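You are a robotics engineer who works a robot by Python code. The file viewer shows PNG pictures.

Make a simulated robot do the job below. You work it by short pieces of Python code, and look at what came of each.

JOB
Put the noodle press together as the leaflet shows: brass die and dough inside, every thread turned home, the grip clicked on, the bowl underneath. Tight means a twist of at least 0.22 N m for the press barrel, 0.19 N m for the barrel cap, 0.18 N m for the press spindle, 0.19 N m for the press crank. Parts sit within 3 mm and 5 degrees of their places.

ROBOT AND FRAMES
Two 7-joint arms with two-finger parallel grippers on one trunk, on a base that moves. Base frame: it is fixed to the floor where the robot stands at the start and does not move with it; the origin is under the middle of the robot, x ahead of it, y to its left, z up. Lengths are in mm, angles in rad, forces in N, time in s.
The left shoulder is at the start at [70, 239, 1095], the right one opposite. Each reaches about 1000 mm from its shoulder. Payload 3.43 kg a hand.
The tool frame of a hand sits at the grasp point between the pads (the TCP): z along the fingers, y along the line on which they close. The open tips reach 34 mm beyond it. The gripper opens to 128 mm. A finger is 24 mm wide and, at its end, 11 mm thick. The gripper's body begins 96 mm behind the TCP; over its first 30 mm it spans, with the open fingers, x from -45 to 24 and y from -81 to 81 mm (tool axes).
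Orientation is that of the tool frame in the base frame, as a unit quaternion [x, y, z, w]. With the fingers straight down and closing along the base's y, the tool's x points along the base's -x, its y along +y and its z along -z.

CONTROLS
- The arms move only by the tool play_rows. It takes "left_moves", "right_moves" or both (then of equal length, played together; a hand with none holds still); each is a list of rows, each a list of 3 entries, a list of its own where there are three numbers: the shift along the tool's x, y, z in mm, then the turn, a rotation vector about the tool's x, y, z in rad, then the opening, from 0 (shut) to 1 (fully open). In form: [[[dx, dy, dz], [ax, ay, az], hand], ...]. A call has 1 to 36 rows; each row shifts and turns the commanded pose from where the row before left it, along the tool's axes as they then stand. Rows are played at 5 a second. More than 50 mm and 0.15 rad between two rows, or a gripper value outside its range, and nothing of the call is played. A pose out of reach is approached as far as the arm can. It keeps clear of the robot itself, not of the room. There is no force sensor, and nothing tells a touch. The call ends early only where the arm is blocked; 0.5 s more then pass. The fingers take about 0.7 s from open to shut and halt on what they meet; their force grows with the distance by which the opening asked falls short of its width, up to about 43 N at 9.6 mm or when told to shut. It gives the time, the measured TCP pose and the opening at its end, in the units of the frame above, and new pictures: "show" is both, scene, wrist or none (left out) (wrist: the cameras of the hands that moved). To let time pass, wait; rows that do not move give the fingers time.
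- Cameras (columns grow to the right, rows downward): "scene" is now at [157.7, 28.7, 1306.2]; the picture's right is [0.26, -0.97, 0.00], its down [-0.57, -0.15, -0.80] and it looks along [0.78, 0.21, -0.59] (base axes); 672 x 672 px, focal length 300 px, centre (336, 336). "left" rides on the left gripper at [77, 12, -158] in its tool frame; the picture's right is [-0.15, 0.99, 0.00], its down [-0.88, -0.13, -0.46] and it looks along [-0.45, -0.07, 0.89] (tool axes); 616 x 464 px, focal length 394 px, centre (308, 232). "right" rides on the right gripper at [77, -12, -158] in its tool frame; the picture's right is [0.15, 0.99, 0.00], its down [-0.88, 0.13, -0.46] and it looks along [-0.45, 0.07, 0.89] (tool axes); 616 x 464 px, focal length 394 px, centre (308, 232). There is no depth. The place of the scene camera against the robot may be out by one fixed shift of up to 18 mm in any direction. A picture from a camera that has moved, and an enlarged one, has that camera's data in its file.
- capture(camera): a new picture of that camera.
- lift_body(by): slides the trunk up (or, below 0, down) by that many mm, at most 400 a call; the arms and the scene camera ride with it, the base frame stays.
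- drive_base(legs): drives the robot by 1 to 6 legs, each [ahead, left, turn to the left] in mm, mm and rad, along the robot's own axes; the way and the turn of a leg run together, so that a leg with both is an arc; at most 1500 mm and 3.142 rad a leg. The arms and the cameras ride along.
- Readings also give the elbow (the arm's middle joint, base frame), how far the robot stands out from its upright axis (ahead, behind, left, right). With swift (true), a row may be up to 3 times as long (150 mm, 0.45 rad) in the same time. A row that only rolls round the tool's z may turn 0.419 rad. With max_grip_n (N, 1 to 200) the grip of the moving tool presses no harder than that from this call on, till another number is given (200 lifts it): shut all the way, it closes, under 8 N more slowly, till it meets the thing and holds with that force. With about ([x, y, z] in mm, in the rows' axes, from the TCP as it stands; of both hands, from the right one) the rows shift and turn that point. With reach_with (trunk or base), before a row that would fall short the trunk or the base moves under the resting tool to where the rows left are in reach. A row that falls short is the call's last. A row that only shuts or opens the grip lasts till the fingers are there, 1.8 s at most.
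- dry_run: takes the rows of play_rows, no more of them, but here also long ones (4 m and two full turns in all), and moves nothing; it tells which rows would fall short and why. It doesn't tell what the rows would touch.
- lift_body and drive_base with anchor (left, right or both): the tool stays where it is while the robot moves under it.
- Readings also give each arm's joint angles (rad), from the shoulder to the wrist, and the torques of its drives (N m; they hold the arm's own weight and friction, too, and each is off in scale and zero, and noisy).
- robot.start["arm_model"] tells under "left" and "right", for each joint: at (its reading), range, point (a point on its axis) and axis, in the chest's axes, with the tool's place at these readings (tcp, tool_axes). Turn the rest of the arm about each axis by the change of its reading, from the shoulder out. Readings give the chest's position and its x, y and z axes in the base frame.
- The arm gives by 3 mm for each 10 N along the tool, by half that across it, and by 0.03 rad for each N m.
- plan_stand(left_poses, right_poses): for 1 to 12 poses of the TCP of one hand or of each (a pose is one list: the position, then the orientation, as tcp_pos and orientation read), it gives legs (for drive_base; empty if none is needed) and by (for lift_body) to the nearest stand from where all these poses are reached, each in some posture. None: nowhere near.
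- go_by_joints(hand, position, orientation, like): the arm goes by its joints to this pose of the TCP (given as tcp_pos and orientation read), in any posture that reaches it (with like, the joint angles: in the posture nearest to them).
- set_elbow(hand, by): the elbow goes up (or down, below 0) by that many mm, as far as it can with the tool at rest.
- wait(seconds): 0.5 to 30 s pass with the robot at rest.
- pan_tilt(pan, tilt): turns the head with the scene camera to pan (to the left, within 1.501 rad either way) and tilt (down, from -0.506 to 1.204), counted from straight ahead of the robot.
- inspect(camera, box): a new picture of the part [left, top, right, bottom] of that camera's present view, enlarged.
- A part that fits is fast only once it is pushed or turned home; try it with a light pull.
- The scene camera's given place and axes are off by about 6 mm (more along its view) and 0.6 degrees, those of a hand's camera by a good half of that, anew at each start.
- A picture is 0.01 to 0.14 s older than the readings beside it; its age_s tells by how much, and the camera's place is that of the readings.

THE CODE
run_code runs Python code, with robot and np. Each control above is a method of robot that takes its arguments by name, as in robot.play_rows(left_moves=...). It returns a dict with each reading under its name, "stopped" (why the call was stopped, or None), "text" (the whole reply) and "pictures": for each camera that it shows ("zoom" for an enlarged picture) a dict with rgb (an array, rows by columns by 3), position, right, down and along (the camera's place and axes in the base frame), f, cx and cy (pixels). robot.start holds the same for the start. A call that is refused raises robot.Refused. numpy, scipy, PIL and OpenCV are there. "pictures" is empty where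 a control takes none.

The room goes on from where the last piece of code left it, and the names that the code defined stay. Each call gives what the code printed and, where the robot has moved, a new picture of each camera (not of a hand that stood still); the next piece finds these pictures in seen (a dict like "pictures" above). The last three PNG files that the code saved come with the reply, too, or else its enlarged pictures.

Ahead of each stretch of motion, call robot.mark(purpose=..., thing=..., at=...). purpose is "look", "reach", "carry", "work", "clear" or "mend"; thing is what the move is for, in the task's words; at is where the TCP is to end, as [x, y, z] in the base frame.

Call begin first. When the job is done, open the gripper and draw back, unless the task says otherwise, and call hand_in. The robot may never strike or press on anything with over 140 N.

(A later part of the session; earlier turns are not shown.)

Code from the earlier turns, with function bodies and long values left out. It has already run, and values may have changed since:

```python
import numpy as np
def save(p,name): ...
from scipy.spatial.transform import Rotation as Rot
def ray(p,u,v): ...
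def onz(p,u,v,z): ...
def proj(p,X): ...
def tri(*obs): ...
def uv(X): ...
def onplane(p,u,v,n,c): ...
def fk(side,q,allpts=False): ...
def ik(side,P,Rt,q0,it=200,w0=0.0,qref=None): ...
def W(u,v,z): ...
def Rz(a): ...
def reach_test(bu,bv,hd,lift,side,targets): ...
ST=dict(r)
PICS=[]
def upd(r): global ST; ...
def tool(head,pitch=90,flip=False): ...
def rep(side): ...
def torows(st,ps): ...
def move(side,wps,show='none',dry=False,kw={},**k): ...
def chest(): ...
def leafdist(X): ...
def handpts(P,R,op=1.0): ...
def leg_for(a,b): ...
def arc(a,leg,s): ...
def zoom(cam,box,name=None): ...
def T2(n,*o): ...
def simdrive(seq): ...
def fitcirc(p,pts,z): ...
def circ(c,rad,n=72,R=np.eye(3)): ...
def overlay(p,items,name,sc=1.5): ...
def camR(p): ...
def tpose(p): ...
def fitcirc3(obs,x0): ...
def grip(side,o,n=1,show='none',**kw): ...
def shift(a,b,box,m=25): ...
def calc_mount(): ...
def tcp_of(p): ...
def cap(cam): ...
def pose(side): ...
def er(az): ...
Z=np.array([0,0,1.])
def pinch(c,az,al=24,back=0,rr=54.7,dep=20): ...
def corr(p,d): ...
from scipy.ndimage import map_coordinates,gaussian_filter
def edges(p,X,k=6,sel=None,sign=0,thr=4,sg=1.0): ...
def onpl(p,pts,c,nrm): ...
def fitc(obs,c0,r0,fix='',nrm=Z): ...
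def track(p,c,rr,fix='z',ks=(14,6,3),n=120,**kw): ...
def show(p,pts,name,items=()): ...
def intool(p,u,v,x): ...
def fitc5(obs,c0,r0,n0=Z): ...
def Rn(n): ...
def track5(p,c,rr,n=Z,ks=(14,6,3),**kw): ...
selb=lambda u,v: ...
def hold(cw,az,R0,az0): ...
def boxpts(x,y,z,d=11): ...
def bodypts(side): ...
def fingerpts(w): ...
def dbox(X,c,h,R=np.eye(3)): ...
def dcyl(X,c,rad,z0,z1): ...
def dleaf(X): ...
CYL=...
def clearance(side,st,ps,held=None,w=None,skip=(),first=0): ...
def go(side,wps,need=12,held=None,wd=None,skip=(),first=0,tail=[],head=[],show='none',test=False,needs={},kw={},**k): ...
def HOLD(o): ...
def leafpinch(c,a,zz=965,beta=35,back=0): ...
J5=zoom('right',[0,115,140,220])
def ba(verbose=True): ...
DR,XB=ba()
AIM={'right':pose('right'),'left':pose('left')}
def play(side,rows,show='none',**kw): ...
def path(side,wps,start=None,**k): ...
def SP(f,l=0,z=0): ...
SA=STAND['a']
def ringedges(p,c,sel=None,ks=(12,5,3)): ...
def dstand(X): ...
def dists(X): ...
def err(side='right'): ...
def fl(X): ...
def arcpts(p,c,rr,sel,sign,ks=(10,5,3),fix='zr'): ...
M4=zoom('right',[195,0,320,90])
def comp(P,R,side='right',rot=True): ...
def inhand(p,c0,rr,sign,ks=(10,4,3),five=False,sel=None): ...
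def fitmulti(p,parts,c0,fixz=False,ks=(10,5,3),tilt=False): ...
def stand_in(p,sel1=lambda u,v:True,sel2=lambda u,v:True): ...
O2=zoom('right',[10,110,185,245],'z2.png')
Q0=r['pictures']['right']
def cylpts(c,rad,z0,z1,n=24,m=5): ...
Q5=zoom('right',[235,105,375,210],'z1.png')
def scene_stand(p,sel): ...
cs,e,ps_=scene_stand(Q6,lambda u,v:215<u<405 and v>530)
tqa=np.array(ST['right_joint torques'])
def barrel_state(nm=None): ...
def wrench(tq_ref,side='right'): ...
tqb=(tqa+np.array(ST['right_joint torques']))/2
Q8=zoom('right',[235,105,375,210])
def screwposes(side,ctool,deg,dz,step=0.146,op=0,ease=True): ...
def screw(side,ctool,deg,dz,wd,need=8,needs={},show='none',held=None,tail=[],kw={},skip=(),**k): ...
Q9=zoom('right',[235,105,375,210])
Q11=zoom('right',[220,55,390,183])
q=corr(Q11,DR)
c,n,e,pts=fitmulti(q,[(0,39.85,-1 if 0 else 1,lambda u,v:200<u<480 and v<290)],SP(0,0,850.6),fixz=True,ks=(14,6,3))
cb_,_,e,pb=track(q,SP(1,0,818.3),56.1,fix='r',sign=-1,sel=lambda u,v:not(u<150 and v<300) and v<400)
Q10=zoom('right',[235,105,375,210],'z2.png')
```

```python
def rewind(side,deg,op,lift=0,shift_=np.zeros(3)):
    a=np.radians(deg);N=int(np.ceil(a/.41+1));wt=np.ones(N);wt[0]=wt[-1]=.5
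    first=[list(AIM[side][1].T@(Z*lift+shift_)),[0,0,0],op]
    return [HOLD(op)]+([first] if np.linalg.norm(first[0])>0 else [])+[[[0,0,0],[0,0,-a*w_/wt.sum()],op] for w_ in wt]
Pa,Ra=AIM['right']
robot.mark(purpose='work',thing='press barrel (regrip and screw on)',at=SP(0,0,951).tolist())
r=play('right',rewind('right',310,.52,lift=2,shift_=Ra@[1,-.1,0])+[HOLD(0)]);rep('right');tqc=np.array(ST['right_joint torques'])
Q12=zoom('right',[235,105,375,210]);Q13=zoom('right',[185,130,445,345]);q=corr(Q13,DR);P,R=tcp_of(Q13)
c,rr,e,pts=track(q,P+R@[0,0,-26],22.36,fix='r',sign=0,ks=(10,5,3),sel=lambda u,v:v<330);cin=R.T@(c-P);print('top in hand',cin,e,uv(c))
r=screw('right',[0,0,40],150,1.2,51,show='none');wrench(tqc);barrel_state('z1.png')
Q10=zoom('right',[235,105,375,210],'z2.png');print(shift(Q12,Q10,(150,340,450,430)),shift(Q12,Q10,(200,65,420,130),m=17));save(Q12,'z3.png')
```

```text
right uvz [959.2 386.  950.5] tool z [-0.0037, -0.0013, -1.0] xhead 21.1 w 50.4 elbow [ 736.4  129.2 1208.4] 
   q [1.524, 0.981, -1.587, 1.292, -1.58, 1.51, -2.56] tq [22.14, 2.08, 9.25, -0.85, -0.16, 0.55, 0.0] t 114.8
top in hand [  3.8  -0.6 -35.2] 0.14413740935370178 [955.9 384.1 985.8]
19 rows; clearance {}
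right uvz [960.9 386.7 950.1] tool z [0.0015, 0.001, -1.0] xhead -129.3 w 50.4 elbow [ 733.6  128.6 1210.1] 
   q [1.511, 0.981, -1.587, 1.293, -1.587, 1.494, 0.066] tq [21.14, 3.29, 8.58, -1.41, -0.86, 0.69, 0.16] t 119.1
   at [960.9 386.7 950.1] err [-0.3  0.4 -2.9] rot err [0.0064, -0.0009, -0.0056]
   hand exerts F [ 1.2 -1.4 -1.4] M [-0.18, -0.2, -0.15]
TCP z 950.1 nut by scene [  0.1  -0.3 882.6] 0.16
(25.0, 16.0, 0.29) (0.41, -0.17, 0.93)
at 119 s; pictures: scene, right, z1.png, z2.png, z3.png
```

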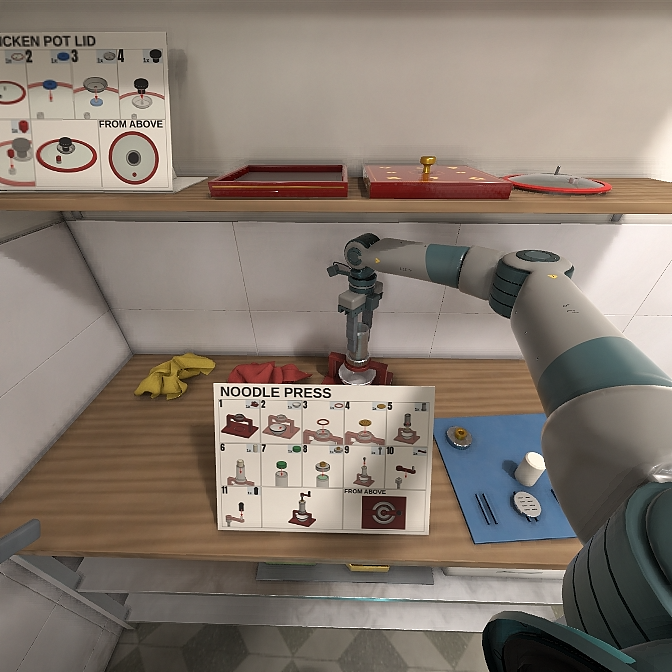

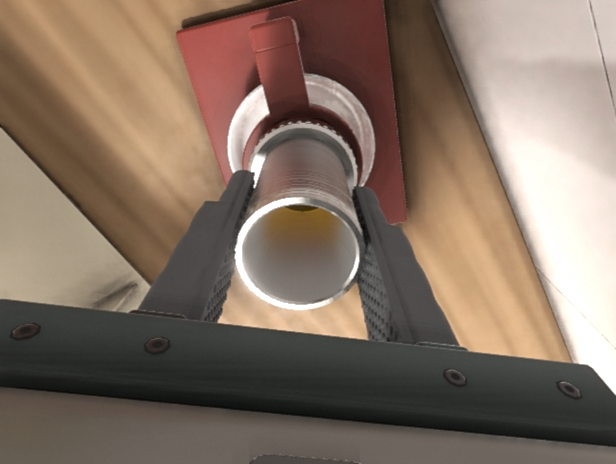

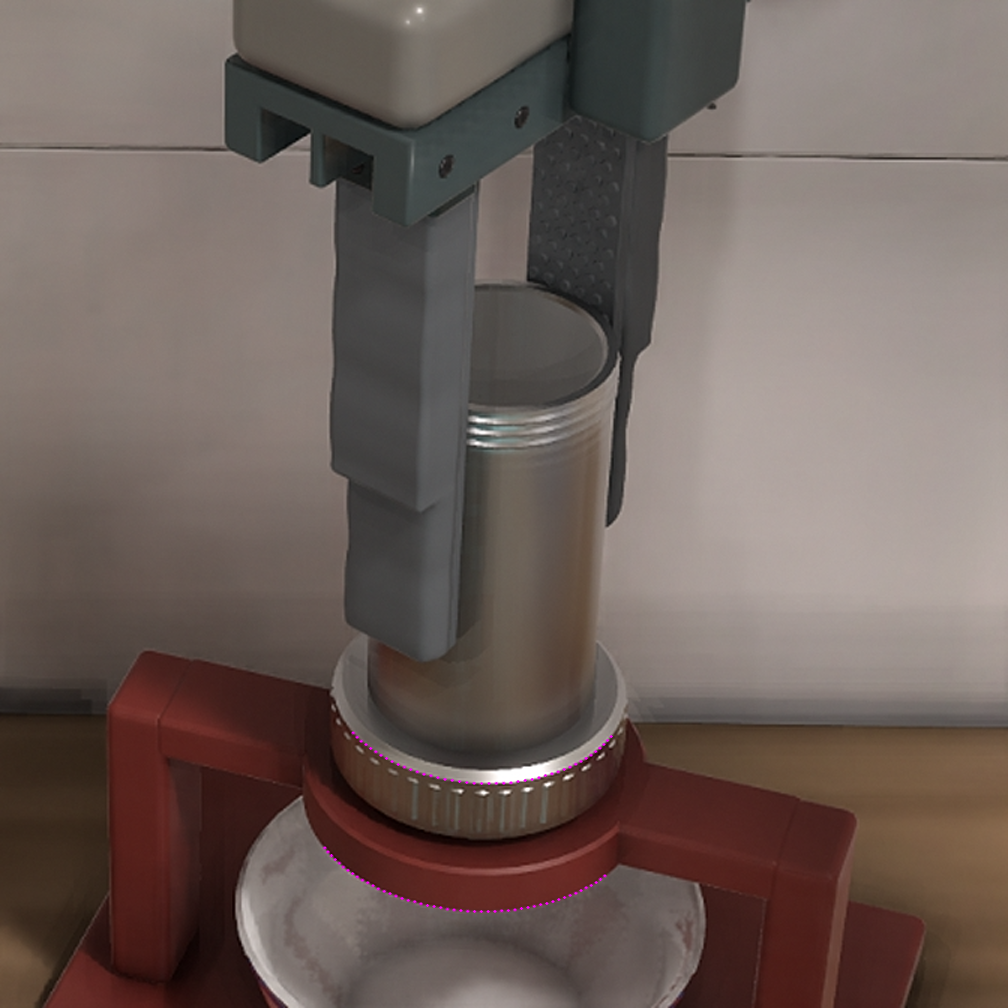

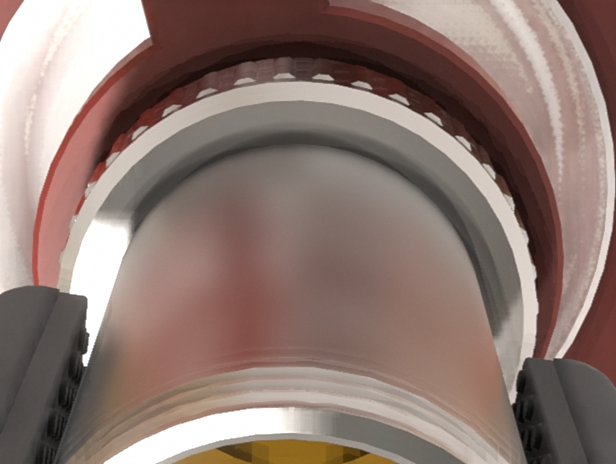

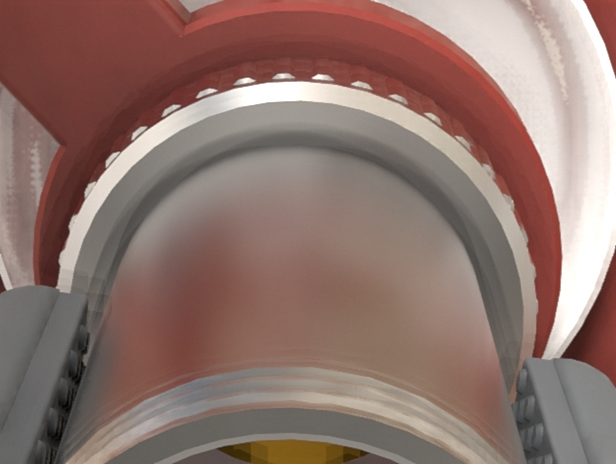

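```python
r=screw('right',[0,0,40],155,1.2,51,show='none');wrench(tqc);barrel_state('z1.png')
Q10=zoom('right',[235,105,375,210],'z2.png');print(shift(Q12,Q10,(200,65,420,130),m=17))
```

```text
20 rows; clearance {'body/wall': (8, 9)}
right uvz [960.4 385.9 949.6] tool z [-0.0025, -0.0019, -1.0] xhead 76.1 w 50.4 elbow [ 733.6  129.9 1211.6] 
   q [1.482, 0.979, -1.55, 1.288, -1.604, 1.504, 2.763] tq [21.33, 4.5, 9.55, -1.09, -0.84, 0.64, 0.11] t 123.6
   at [960.4 385.9 949.6] err [-1.   0.  -2.2] rot err [-0.0065, -0.0003, 0.0013]
   hand exerts F [ 0.6 -2.2  0.2] M [0.06, -0.32, -0.1]
TCP z 949.6 nut by scene [  1.   -0.5 882.1] 0.2
(0.59, -0.31, 0.96)
at 124 s; pictures: scene, right, z1.png, z2.png
```

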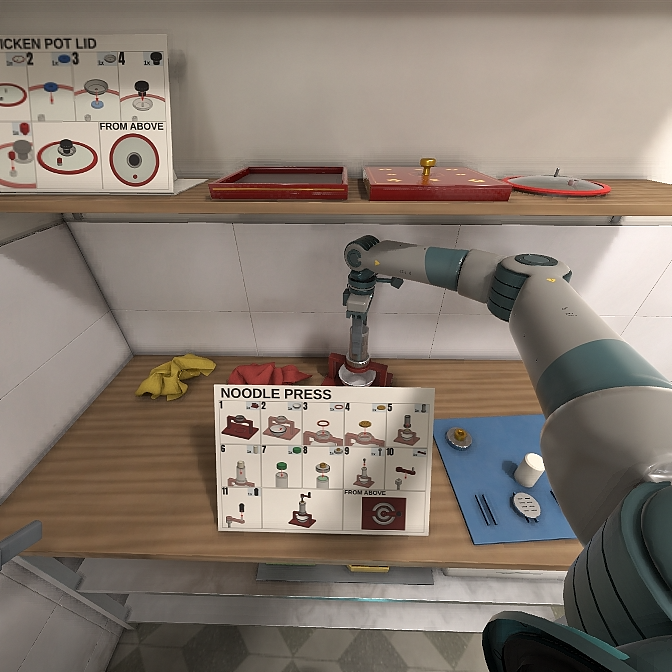

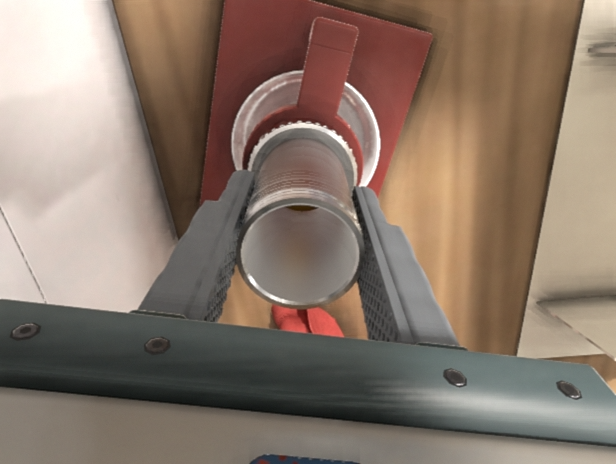

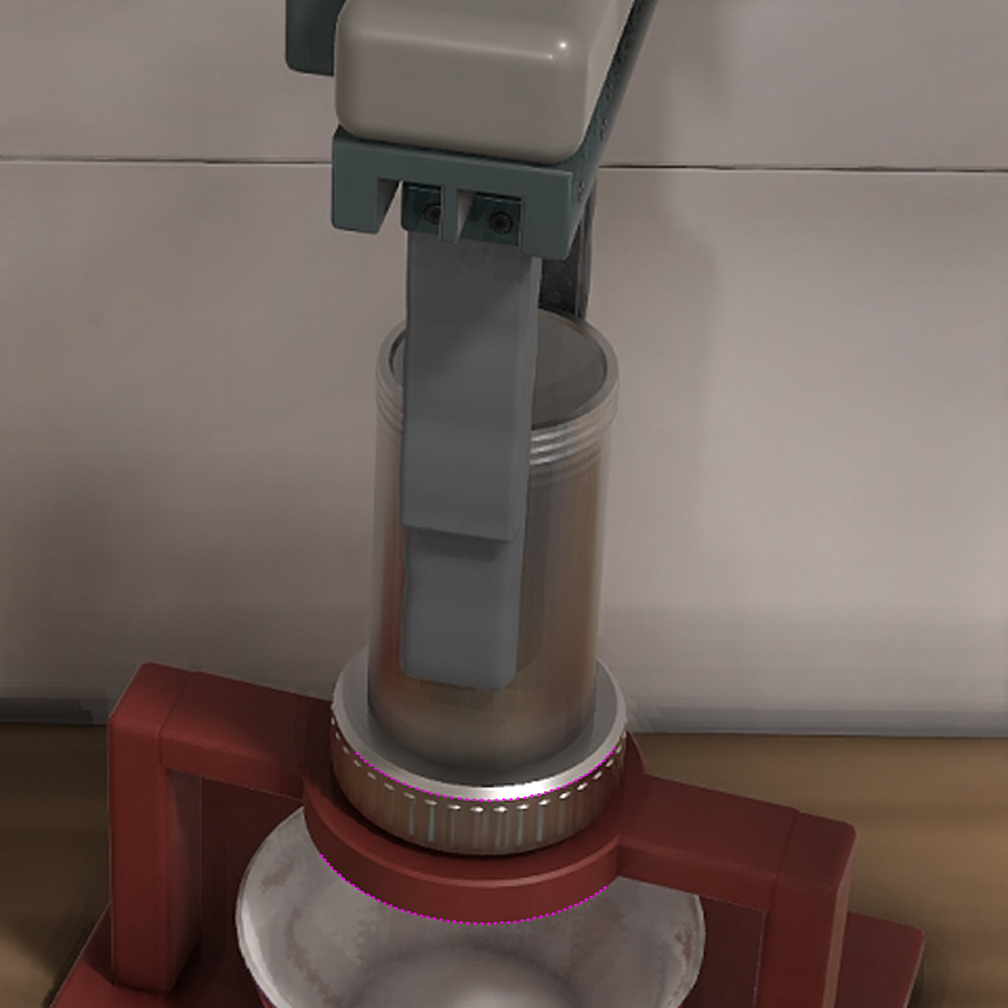

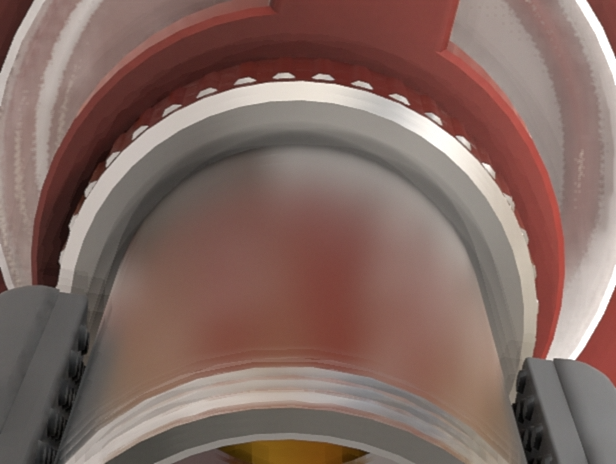

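```python
r=play('right',rewind('right',300,.52)+[HOLD(0)]);rep('right');tqc=np.array(ST['right_joint torques'])
Q12=zoom('right',[235,105,375,210])
r=screw('right',[0,0,40],110,0.7,51,show='none');wrench(tqc);barrel_state('z1.png')
Q10=zoom('right',[235,105,375,210],'z2.png');print(shift(Q12,Q10,(200,65,420,130),m=17));save(Q12,'z3.png')
```

```text
right uvz [959.9 386.  947.5] tool z [-0.0063, 0.0005, -1.0] xhead 16.0 w 50.8 elbow [ 735.3  129.4 1210.7] 
   q [1.501, 0.977, -1.573, 1.285, -1.588, 1.501, -2.475] tq [22.05, 2.72, 9.21, -0.01, -0.57, 0.47, 0.1] t 128.1
15 rows; clearance {}
right uvz [961.7 386.3 946.9] tool z [0.002, -0.004, -1.0] xhead -91.9 w 50.8 elbow [ 732.7  131.  1209.5] 
   q [1.48, 0.979, -1.555, 1.288, -1.606, 1.499, -0.586] tq [21.81, 1.69, 9.02, -0.59, -0.32, -0.27, 1.41] t 131.6
   at [961.7 386.3 946.9] err [ 0.7  0.2 -4.2] rot err [-0.0053, 0.0034, 0.037]
   hand exerts F [ 0.8  3.5 -2.5] M [-0.13, -0.1, -1.28]
TCP z 946.9 nut by scene [ -1.1  -0.  879.4] 0.21
(4.42, -10.78, 0.89)
at 132 s; pictures: scene, right, z1.png, z2.png, z3.png
```

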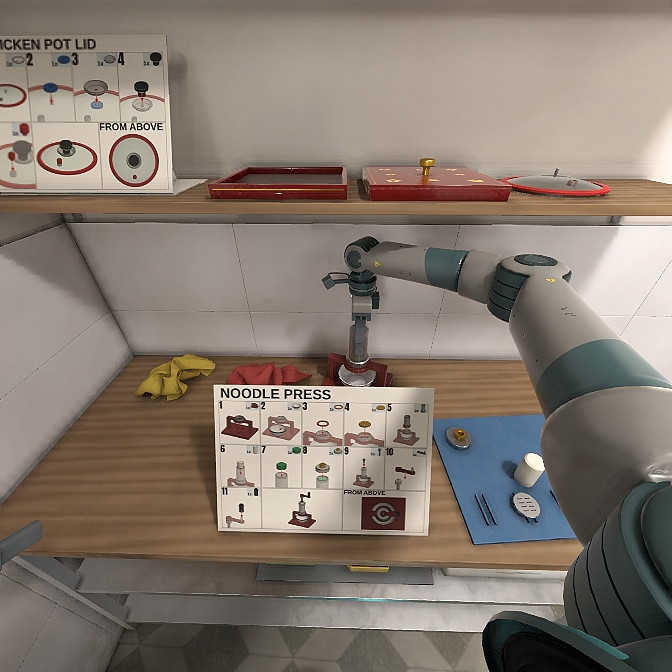

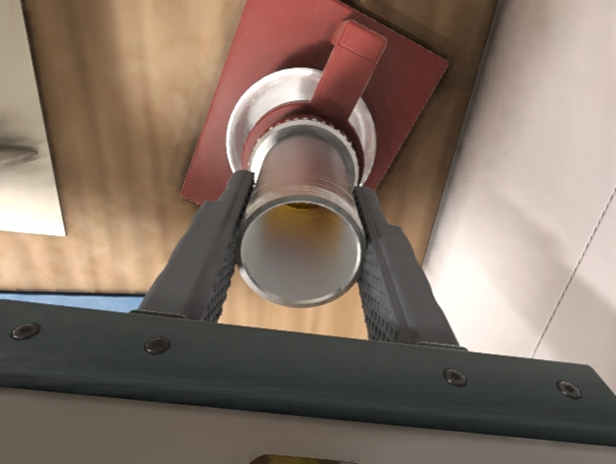

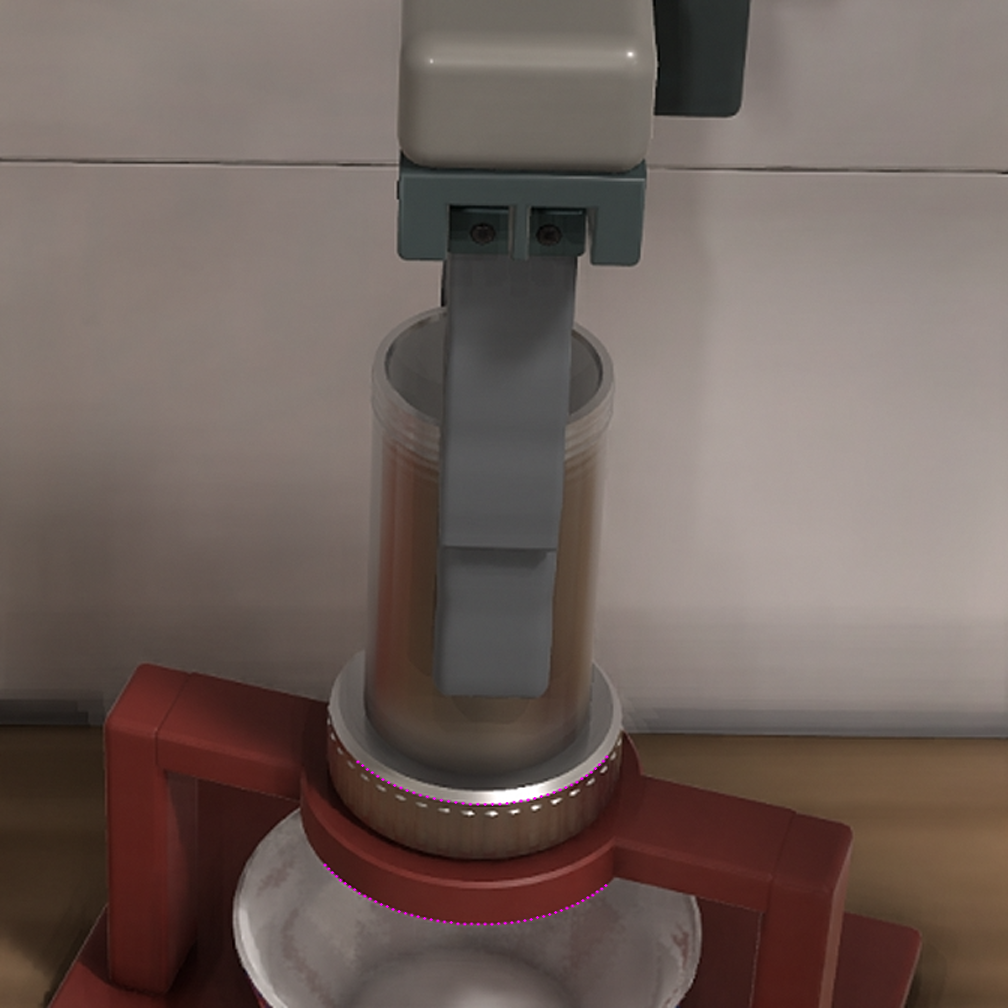

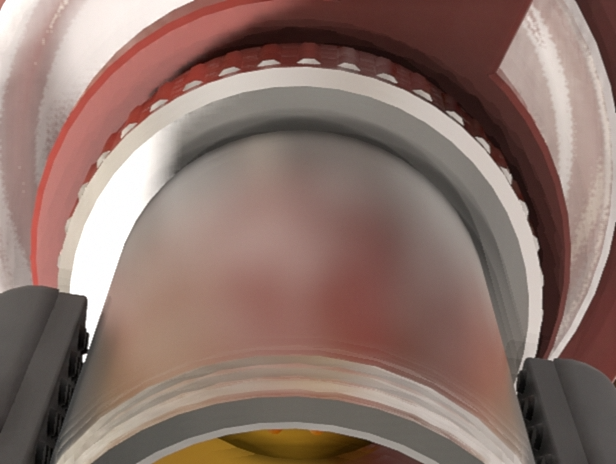

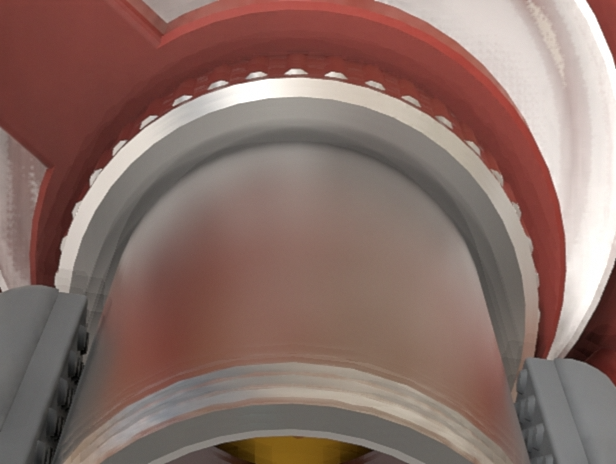

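```python
q=corr(O2,DR)
for z in (838,842,846,850):
    c,rr,e=fitcirc(q,[(57,270),(90,198),(160,182),(250,212),(312,275),(333,345),(305,412),(240,432),(150,408)],z);print(z,'top face',uv(c),round(rr,1),round(e,2))
for z in (835,839,843,847):
    c,rr,e=fitcirc(q,[(49,250),(75,180),(160,147),(260,172),(340,240),(374,320),(355,392)],z);print(z,'shoulder',uv(c),round(rr,1),round(e,2))
c,rr,e=fitcirc(q,[(400,37),(450,48),(500,82),(535,140),(541,190),(530,222)],771);print('foot',uv(c),round(rr,1),round(e,2))
qq=corr(Q0,DR);print(T2('dough top',(q,196,305),(qq,472,177),(corr([p for p in PICS if p['cam']=='right' and abs(p['st']['time_s']-93.6)<.05][0],DR),527,217)))
q=corr(M4,DR)
for z in (782,786,790):
    c,rr,e,pts=track(q,W(718,-107,z),20.5,sign=[.3,-.3,1],ks=(30,10,4),sel=lambda u,v:v>150);print('piston',uv(c),round(rr,2),round(e,2))
save(M4,'z1.png');save(J5,'z2.png')
```

```text
838 top face [663.8  11.1 838. ] 17.8 0.31
842 top face [662.4  13.9 842. ] 17.3 0.3
846 top face [660.9  16.6 846. ] 16.9 0.29
850 top face [659.5  19.4 850. ] 16.5 0.28
835 shoulder [663.4  11.8 835. ] 21.1 0.16
839 shoulder [662.   14.5 839. ] 20.6 0.16
843 shoulder [660.6  17.2 843. ] 20.1 0.15
847 shoulder [659.2  19.9 847. ] 19.6 0.15
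foot [661.8  14.7 771. ] 20.9 0.06
dough top [659.8  16.1 844.2] [0.8 0.2 0.9]
[645.7 136.6 844.2]
piston [ 718.  -108.1  782. ] 21.65 0.12
piston [ 718.2 -107.7  786. ] 21.27 0.11
piston [ 718.4 -107.3  790. ] 20.87 0.11
at 132 s; pictures: z1.png, z2.png
```

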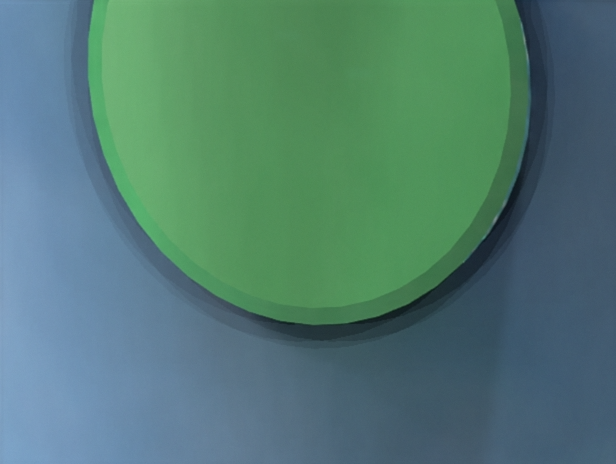

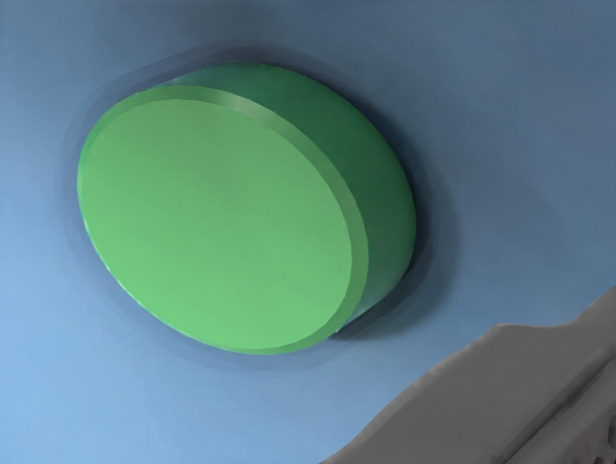

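```python
CYL.pop('die');CYL['barrel']=(959.8,386.3,26.3,883,977);CYL['nut']=(959.8,386.3,34,865,883);CYL['dough']=(661.5,15.3,20.6,768,844);CYL['piston']=(718.2,-107.8,21.2,768,787)
CYL['cap']=(758,126,31,768,785);CYL['capnut']=(758,126,13,785,800)
def tg(G,h,p,off=20,back=0):
    R=tool(h,p,True);return G-R[:,2]*(off+back),R
Gd=W(661.5,15.3,836)
robot.mark(purpose='clear',thing='press barrel',at=(AIM['right'][0]+W(0,-75,10)).tolist())
play('right',[HOLD(.56)])
Pa,Ra=AIM['right'];robot.mark(purpose='reach',thing='dough',at=tg(Gd,70,40)[0].tolist())
r=go('right',[(Pa-Ra[:,0]*80+Z*8,Ra,.56),(W(800,100,950),tool(76,65,True),.53),(tg(Gd,70,40,back=55)[0]+Z*30,tool(70,40,True),.52),(*tg(Gd,70,40,back=45),.52,.6)],need=15,needs={'fing/barrel':4,'fing/nut':10,'body/barrel':10},blend=[30,90,20],show='both')
```

```text
15 rows; clearance {'fing/barrel': (8, 1), 'fing/dough': (24, 15), 'fing/nut': (35, 1)}
right uvz [643.6 -32.4 877.5] tool z [0.2647, 0.7153, -0.6467] xhead -110.0 w 67.1 elbow [ 263.8 -177.1 1148.2] 
   q [1.768, 2.426, -2.084, 1.733, -0.843, 1.065, -1.616] tq [-13.15, -4.17, 9.03, 1.26, 0.6, 0.05, 0.1] t 135.7
   at [643.6 -32.4 877.5] err [-0.8 -0.9 -0.2] rot err [-0.0058, -0.0007, -0.0031]
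at 136 s; pictures: scene, right
```

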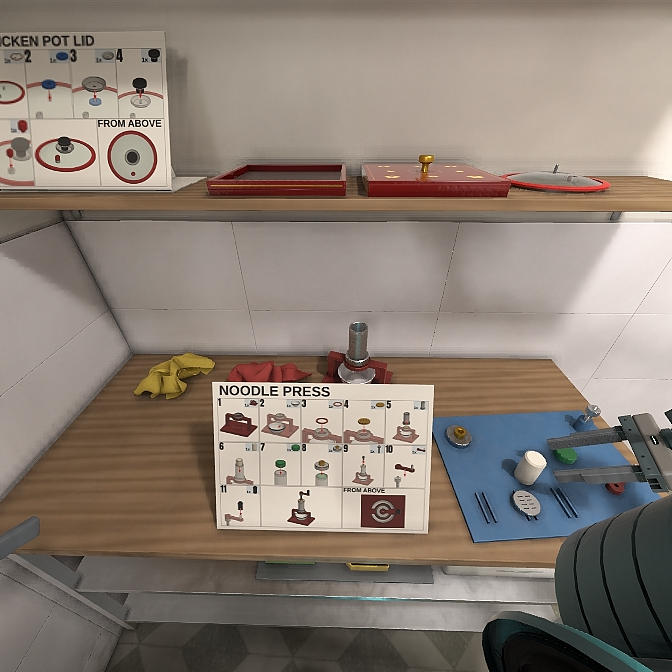

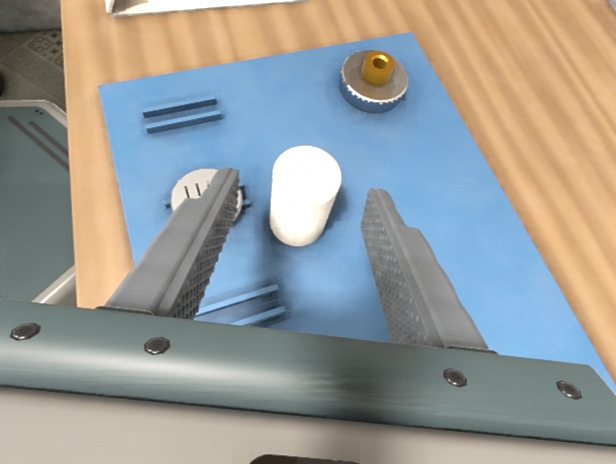

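```python
T1=zoom('right',[230,138,380,251]);q=corr(T1,DR)
c1,r1,e1,p1=track(q,W(661.5,15.3,840),20.6,sign=-1,sel=lambda u,v:v<170,ks=(14,5,3));c2,r2,e2,p2=track(q,W(661.5,15.3,772),20.6,sign=-1,sel=lambda u,v:v>345,ks=(14,5,3))
print(uv(c1),r1,e1,uv(c2),r2,e2);show(q,np.vstack([p1,p2]),'z1.png')
Gd=np.r_[c1[:2],836]
if np.linalg.norm(c1[:2]-W(661.5,15.3,0)[:2])<4:
    Pt,Rt=comp(*tg(Gd,70,40),rot=False)
    r=go('right',[(Pt-Rt[:,2]*14,Rt,.46),(Pt,Rt,.42,.5)],need=12,needs={'fing/dough':3},v=18,blend=0,tail=[HOLD(0)],show='wrist',kw=dict(max_grip_n=20))
    T2_=zoom('right',[220,140,390,300],'z2.png')
```

```text
[663.7  14.8 840. ] 20.600809000588043 0.026082574036877304 [663.8  14.7 772. ] 20.719161524442463 0.02963453381875425
5 rows; clearance {'fing/dough': (4, 5), 'fing/steel': (34, 5)}
right uvz [657.8   0.6 847.8] tool z [0.2611, 0.7164, -0.6469] xhead -110.6 w 40.3 elbow [ 281.6 -175.4 1135.3] 
   q [1.829, 2.386, -2.182, 1.758, -0.894, 0.976, -1.576] tq [-10.32, -5.41, 10.17, 2.1, 0.68, 0.07, 0.07] t 138.6
   at [657.8   0.6 847.8] err [-1.4 -0.7 -1.3] rot err [-0.0034, 0.0065, -0.0046]
at 139 s; pictures: scene, right, z1.png, z2.png
```

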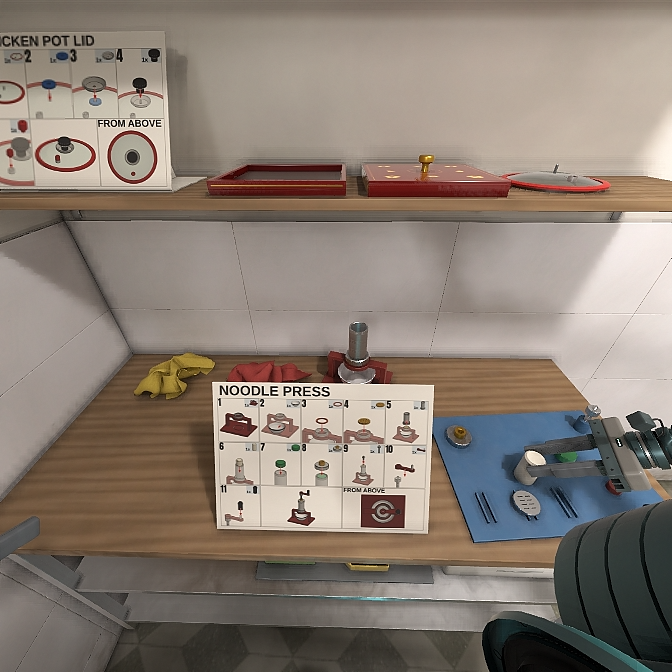

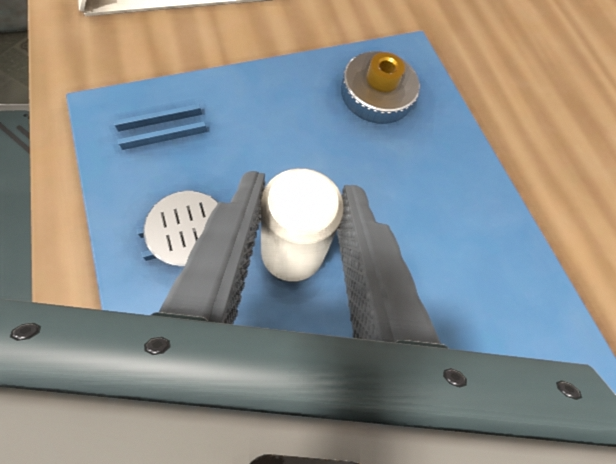

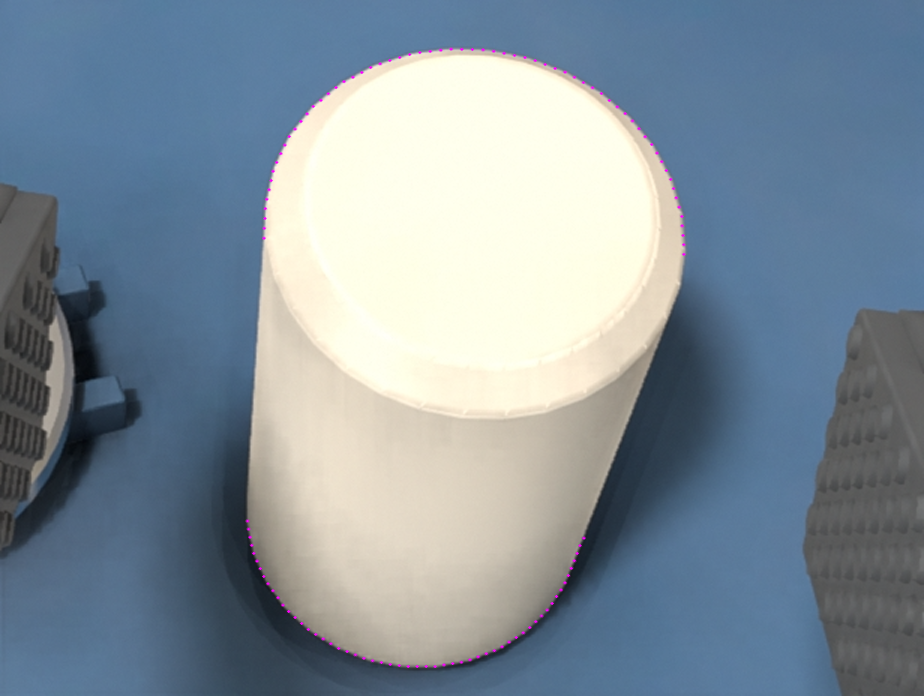

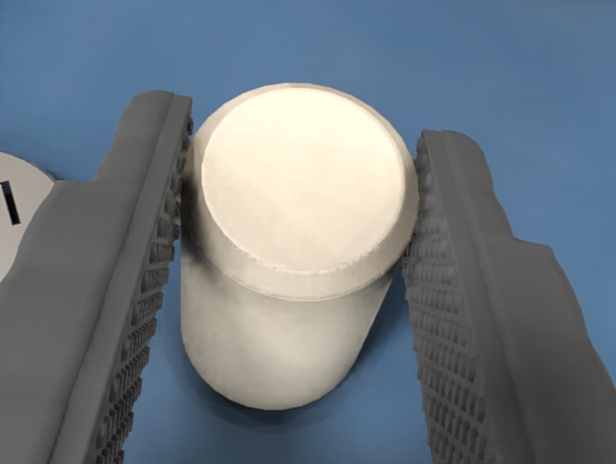

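```python
q=corr(T2_,DR);P,R=tcp_of(T2_)
c,n,e,pts=fitmulti(q,[(0,20.65,-1,lambda u,v:v<140),(-68,20.65,-1,lambda u,v:v>340)],np.r_[Gd[:2],840],ks=(12,5,3));print(uv(c),e)
dsh=R.T@(c-P);upt=R.T@Z;print('shoulder in hand',dsh)
def heldcyl(c_t,up_t,rad,z0,z1):
    Rr=Rn(up_t);return np.vstack([circ(c_t+up_t*z,rad,24,Rr) for z in np.linspace(z0,z1,5)])
heldd=heldcyl(dsh,upt,20.65,-72,4);CYL.pop('dough')
def place(cw,ct,R): return cw-R@ct,R
Rt=tool(70,40,True);AX=W(959.8,386.3,0);ec=W(1.3,.5,2.5)
robot.mark(purpose='carry',thing='dough',at=place(AX+Z*1003,dsh,Rt)[0].tolist())
r=go('right',[(*place(c+W(5,5,95),dsh,Rt),0),(*place(W(850,200,1060),dsh,Rt),0),(*place(AX+ec+Z*1072,dsh,Rt),0),(*place(AX+ec+Z*1058,dsh,Rt),0,.4)],held=heldd,wd=41,first=2,need=10,blend=[45,110,12],v=40,show='both')
T3=zoom('right',[220,140,390,330],'z1.png');T4=zoom('scene',[335,280,395,345],'z2.png')
```

```text
[663.2  15.3 840.3] 0.04125387959756743
shoulder in hand [ 4.4 -0.  16.9]
17 rows; clearance {'held/barrel': (11, 17), 'body/shelf': (14, 15), 'held/steel': (29, 2), 'held/mat': (30, 2), 'held/table': (35, 2)}
right uvz [ 955.5  370.9 1065.9] tool z [0.2628, 0.717, -0.6456] xhead -109.9 w 40.3 elbow [ 649.3  -36.6 1221.3] 
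   q [1.457, 1.421, -1.463, 1.655, -1.203, 0.766, -0.515] tq [13.87, 1.8, 11.94, -0.92, 0.45, -0.92, 0.06] t 142.5
   at [ 955.5  370.9 1065.9] err [-0.2 -1.1 -2. ] rot err [-0.0042, -0.0008, -0.0005]
at 143 s; pictures: scene, right, z1.png, z2.png
```

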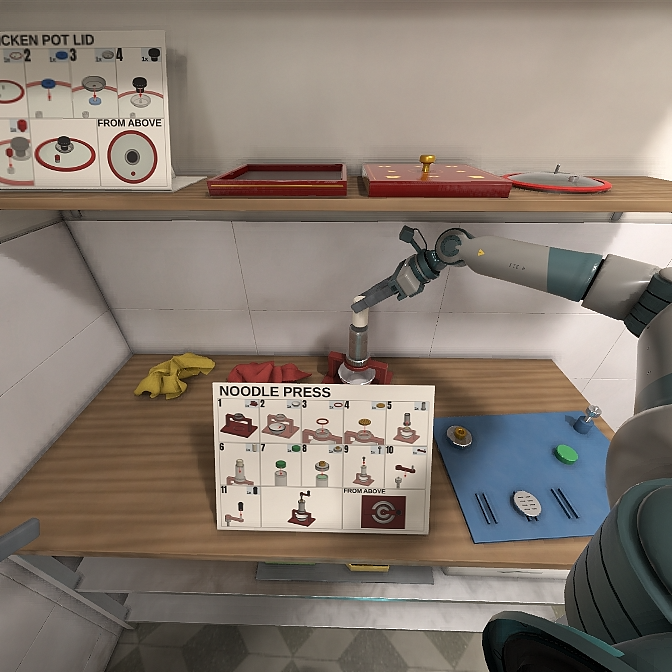

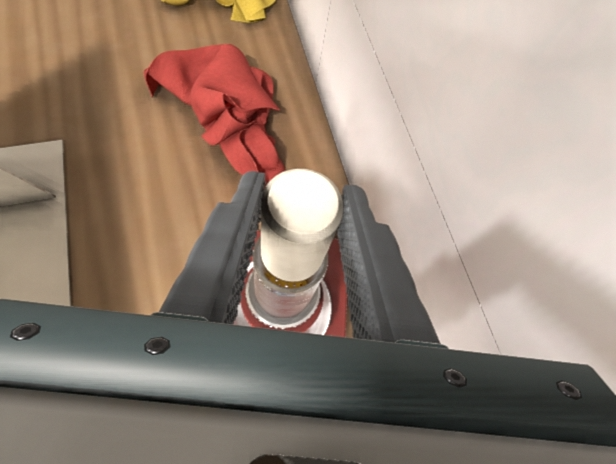

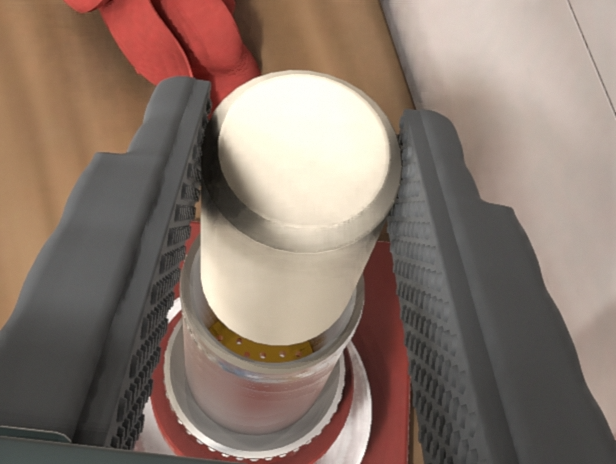

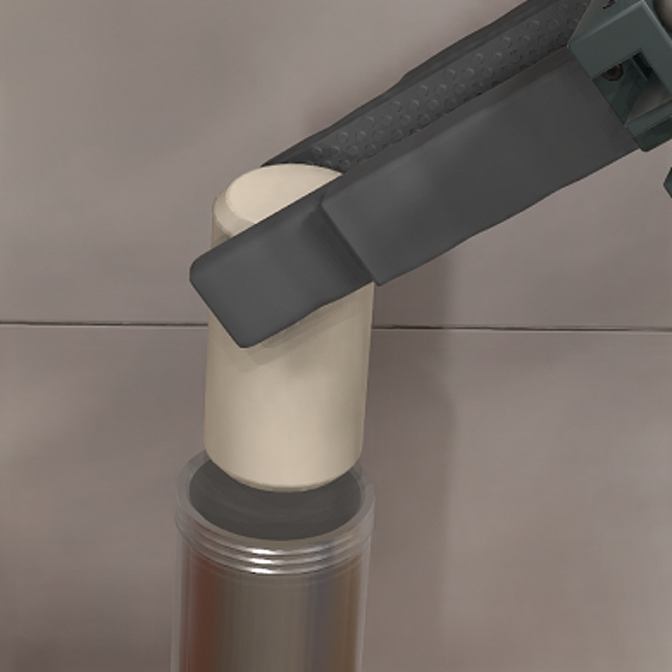

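```python
q=corr(T3,DR);P,R=tcp_of(T3)
cd_,n,e,p1=fitmulti(q,[(0,20.65,-1,lambda u,v:v<110),(-68,20.65,-1,lambda u,v:v>305)],P+R@dsh,ks=(8,4,3),tilt=True);print('dough shoulder',uv(cd_),np.round(uv(n),3).tolist(),e,R.T@(cd_-P));dbot=cd_-n*72
cb_,n2,e,p2=fitmulti(q,[(0,22.3,1,lambda u,v:v>325),(-93.3,31.5,1,lambda u,v:v>400)],AX+Z*977,ks=(8,4,3));print('barrel top',uv(cb_),e,'dough bottom',uv(dbot))
show(q,np.vstack([p1,p2]),'z1.png',[circ(cb_,26.1,60)])
def sil(p,c,rad,zs,k=12,sign=0):
    """left and right outline of an upright cylinder; gives sideways offset (mm, to the picture's right) and radius per height"""
    out=[];im=gaussian_filter(p['rgb'].astype(float),(1.5,1,0))
    for z in zs:
        cc=np.r_[c[:2],z];vw=cc-p['position'];vw[2]=0;vw/=np.linalg.norm(vw);sd=np.cross(vw,Z);res=[]
        for s_ in(-1,1):
            t=s_*rad+np.linspace(-1,1,81)*k*np.linalg.norm(cc-p['position'])/p['f'];L=proj(p,cc+np.outer(t,sd))
            pr=np.stack([map_coordinates(im[...,ch],[L[:,1]-.5,L[:,0]-.5],order=1) for ch in range(3)],1);g=np.linalg.norm(gaussian_filter(np.gradient(pr,axis=0),(1.5,0)),axis=1);res.append(t[g[3:-3].argmax()+3])
        out.append(((res[0]+res[1])/2,(res[1]-res[0])/2))
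    return np.array(out),sd
off=cs-SP(0,0,850.6) if 0 else W(5,-9,0)
a,sd=sil(T4,AX+off,20.65,[995,1005,1015,1025],k=18);b,_=sil(T4,AX+off,26.1,[940,950,958],k=18);print(a.T,b.T,'side dir',np.round(uv(sd),2).tolist(),'hand cam says',(dbot-cb_)@sd)
```

```text
dough shoulder [ 961.   386.1 1057.7] [-0.005, 0.007, 1.0] 0.017221012521678958 [ 4.2 -0.  17.7]
barrel top [962.2 386.9 973. ] 0.07829178716980856 dough bottom [961.4 385.6 985.7]
[[ 2.4  2.3  2.4  2.3]
 [21.  21.  20.9 21. ]] [[ 1.1  1.   2. ]
 [24.4 24.3 25.5]] side dir [-0.07, -1.0, 0.0] hand cam says 1.3582127608929144
at 143 s; pictures: z1.png
```

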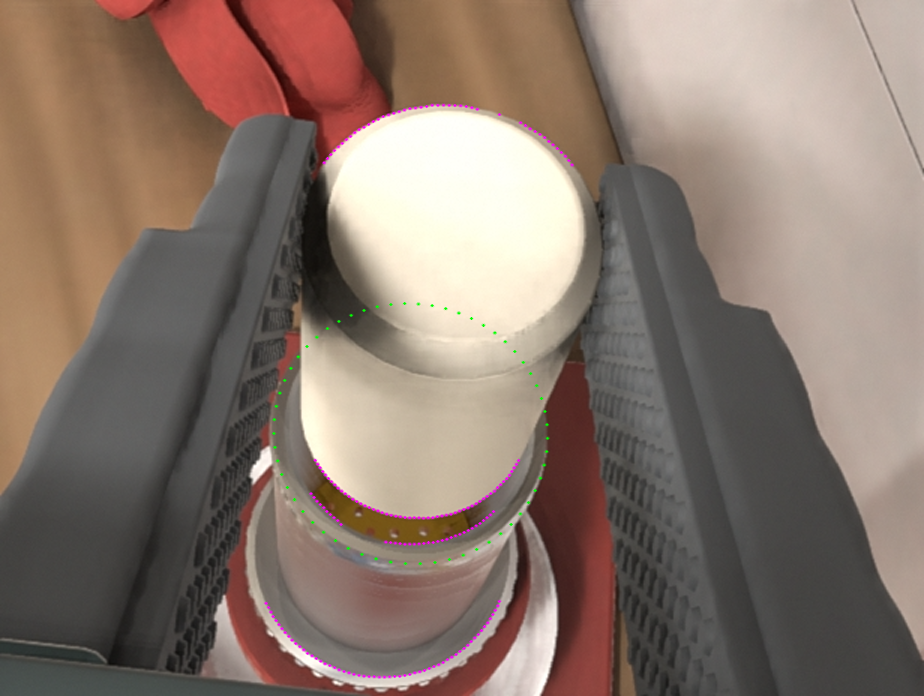

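```python
tqa=np.array(ST['right_joint torques']);Pa=AIM['right'][0]+W(.7,1.4,0)
r=go('right',[(Pa-Z*6,None,0,.6),(Pa-Z*18,None,0,.8),(Pa-Z*55,None,0)],wd=41,need=1,v=10,blend=0,show='none');wrench(tqa)
T5=zoom('right',[220,140,390,330],'z1.png');T6=zoom('scene',[335,290,395,355],'z2.png');print(shift(T3,T5,(230,60,380,150)))
```

```text
8 rows; clearance {'fing/barrel': (5, 8), 'body/shelf': (28, 1)}
right uvz [ 957.3  372.9 1009.3] tool z [0.2608, 0.7173, -0.6461] xhead -110.3 w 40.3 elbow [ 655.4  -32.1 1208.5] 
   q [1.351, 1.403, -1.487, 1.63, -1.166, 0.653, -0.6] tq [14.08, 4.06, 12.03, -0.73, 0.29, -1.04, 0.09] t 144.7
   at [ 957.3  372.9 1009.3] err [ 0.9 -0.5 -3.6] rot err [-0.0033, 0.0038, -0.0017]
   hand exerts F [-1.6 -2.2  1. ] M [0.08, -0.28, -0.31]
(1.32, -0.51, 0.99)
at 145 s; pictures: scene, right, z1.png, z2.png
```

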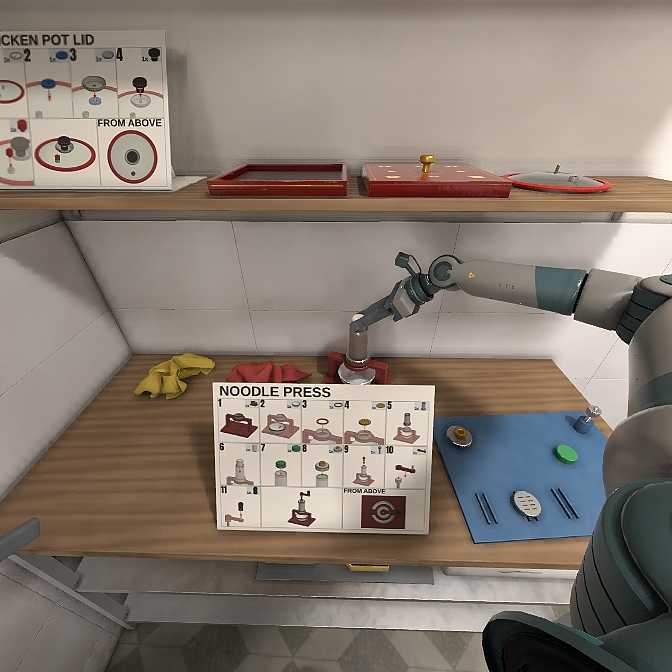

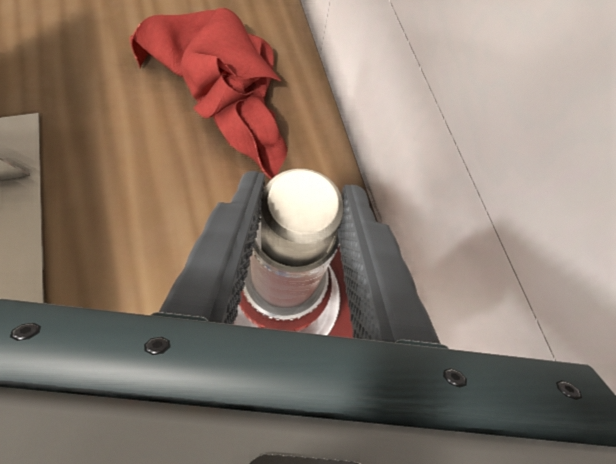

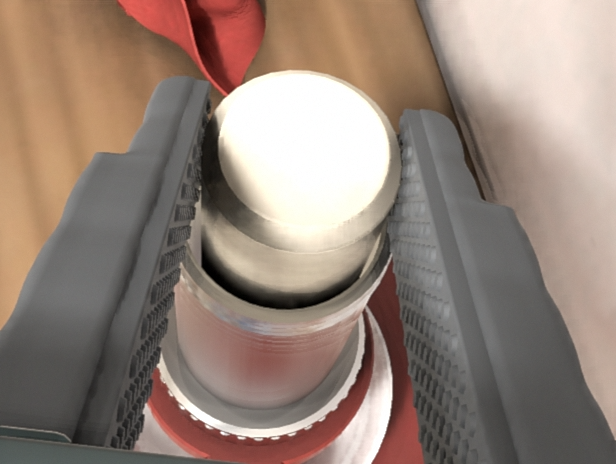

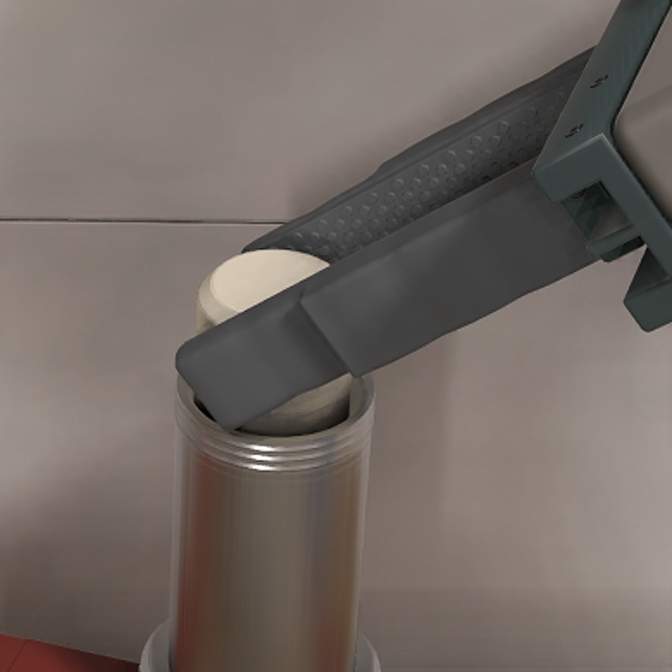

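```python
robot.mark(purpose='clear',thing='dough',at=(AIM['right'][0]+Z*20).tolist())
r=play('right',[HOLD(.42)]);T7=zoom('right',[220,140,390,330],'z1.png')
q=corr(T7,DR)
Gp=W(718.2,-107.8,792);Pa,Ra=AIM['right']
robot.mark(purpose='reach',thing='piston (green)',at=tg(Gp,70,55)[0].tolist())
r=go('right',[(Pa-Ra[:,2]*40+Z*5,Ra,.45),(W(820,110,975),tool(70,48,True),.5),(tg(Gp,70,55,back=60)[0]+Z*45,tool(70,55,True),.5),(*tg(Gp,70,55,back=45),.5,.6)],need=12,needs={'fing/barrel':2},blend=[20,90,25],show='both')
T8=zoom('right',[235,135,375,240],'z2.png')
```

```text
17 rows; clearance {'fing/barrel': (10, 1), 'fing/piston': (32, 17), 'fing/spindle': (37, 17)}
right uvz [ 703.1 -145.8  844.3] tool z [0.1993, 0.538, -0.819] xhead -110.1 w 63.1 elbow [ 365.2 -184.1 1189.4] 
   q [1.658, 2.173, -2.119, 1.342, -0.819, 1.098, -1.738] tq [-9.22, -3.08, 9.53, -1.16, 0.45, 0.12, 0.1] t 149.2
   at [ 703.1 -145.8  844.3] err [-2.4 -3.  -1. ] rot err [-0.0004, -0.0015, -0.0035]
at 149 s; pictures: scene, right, z1.png, z2.png
```

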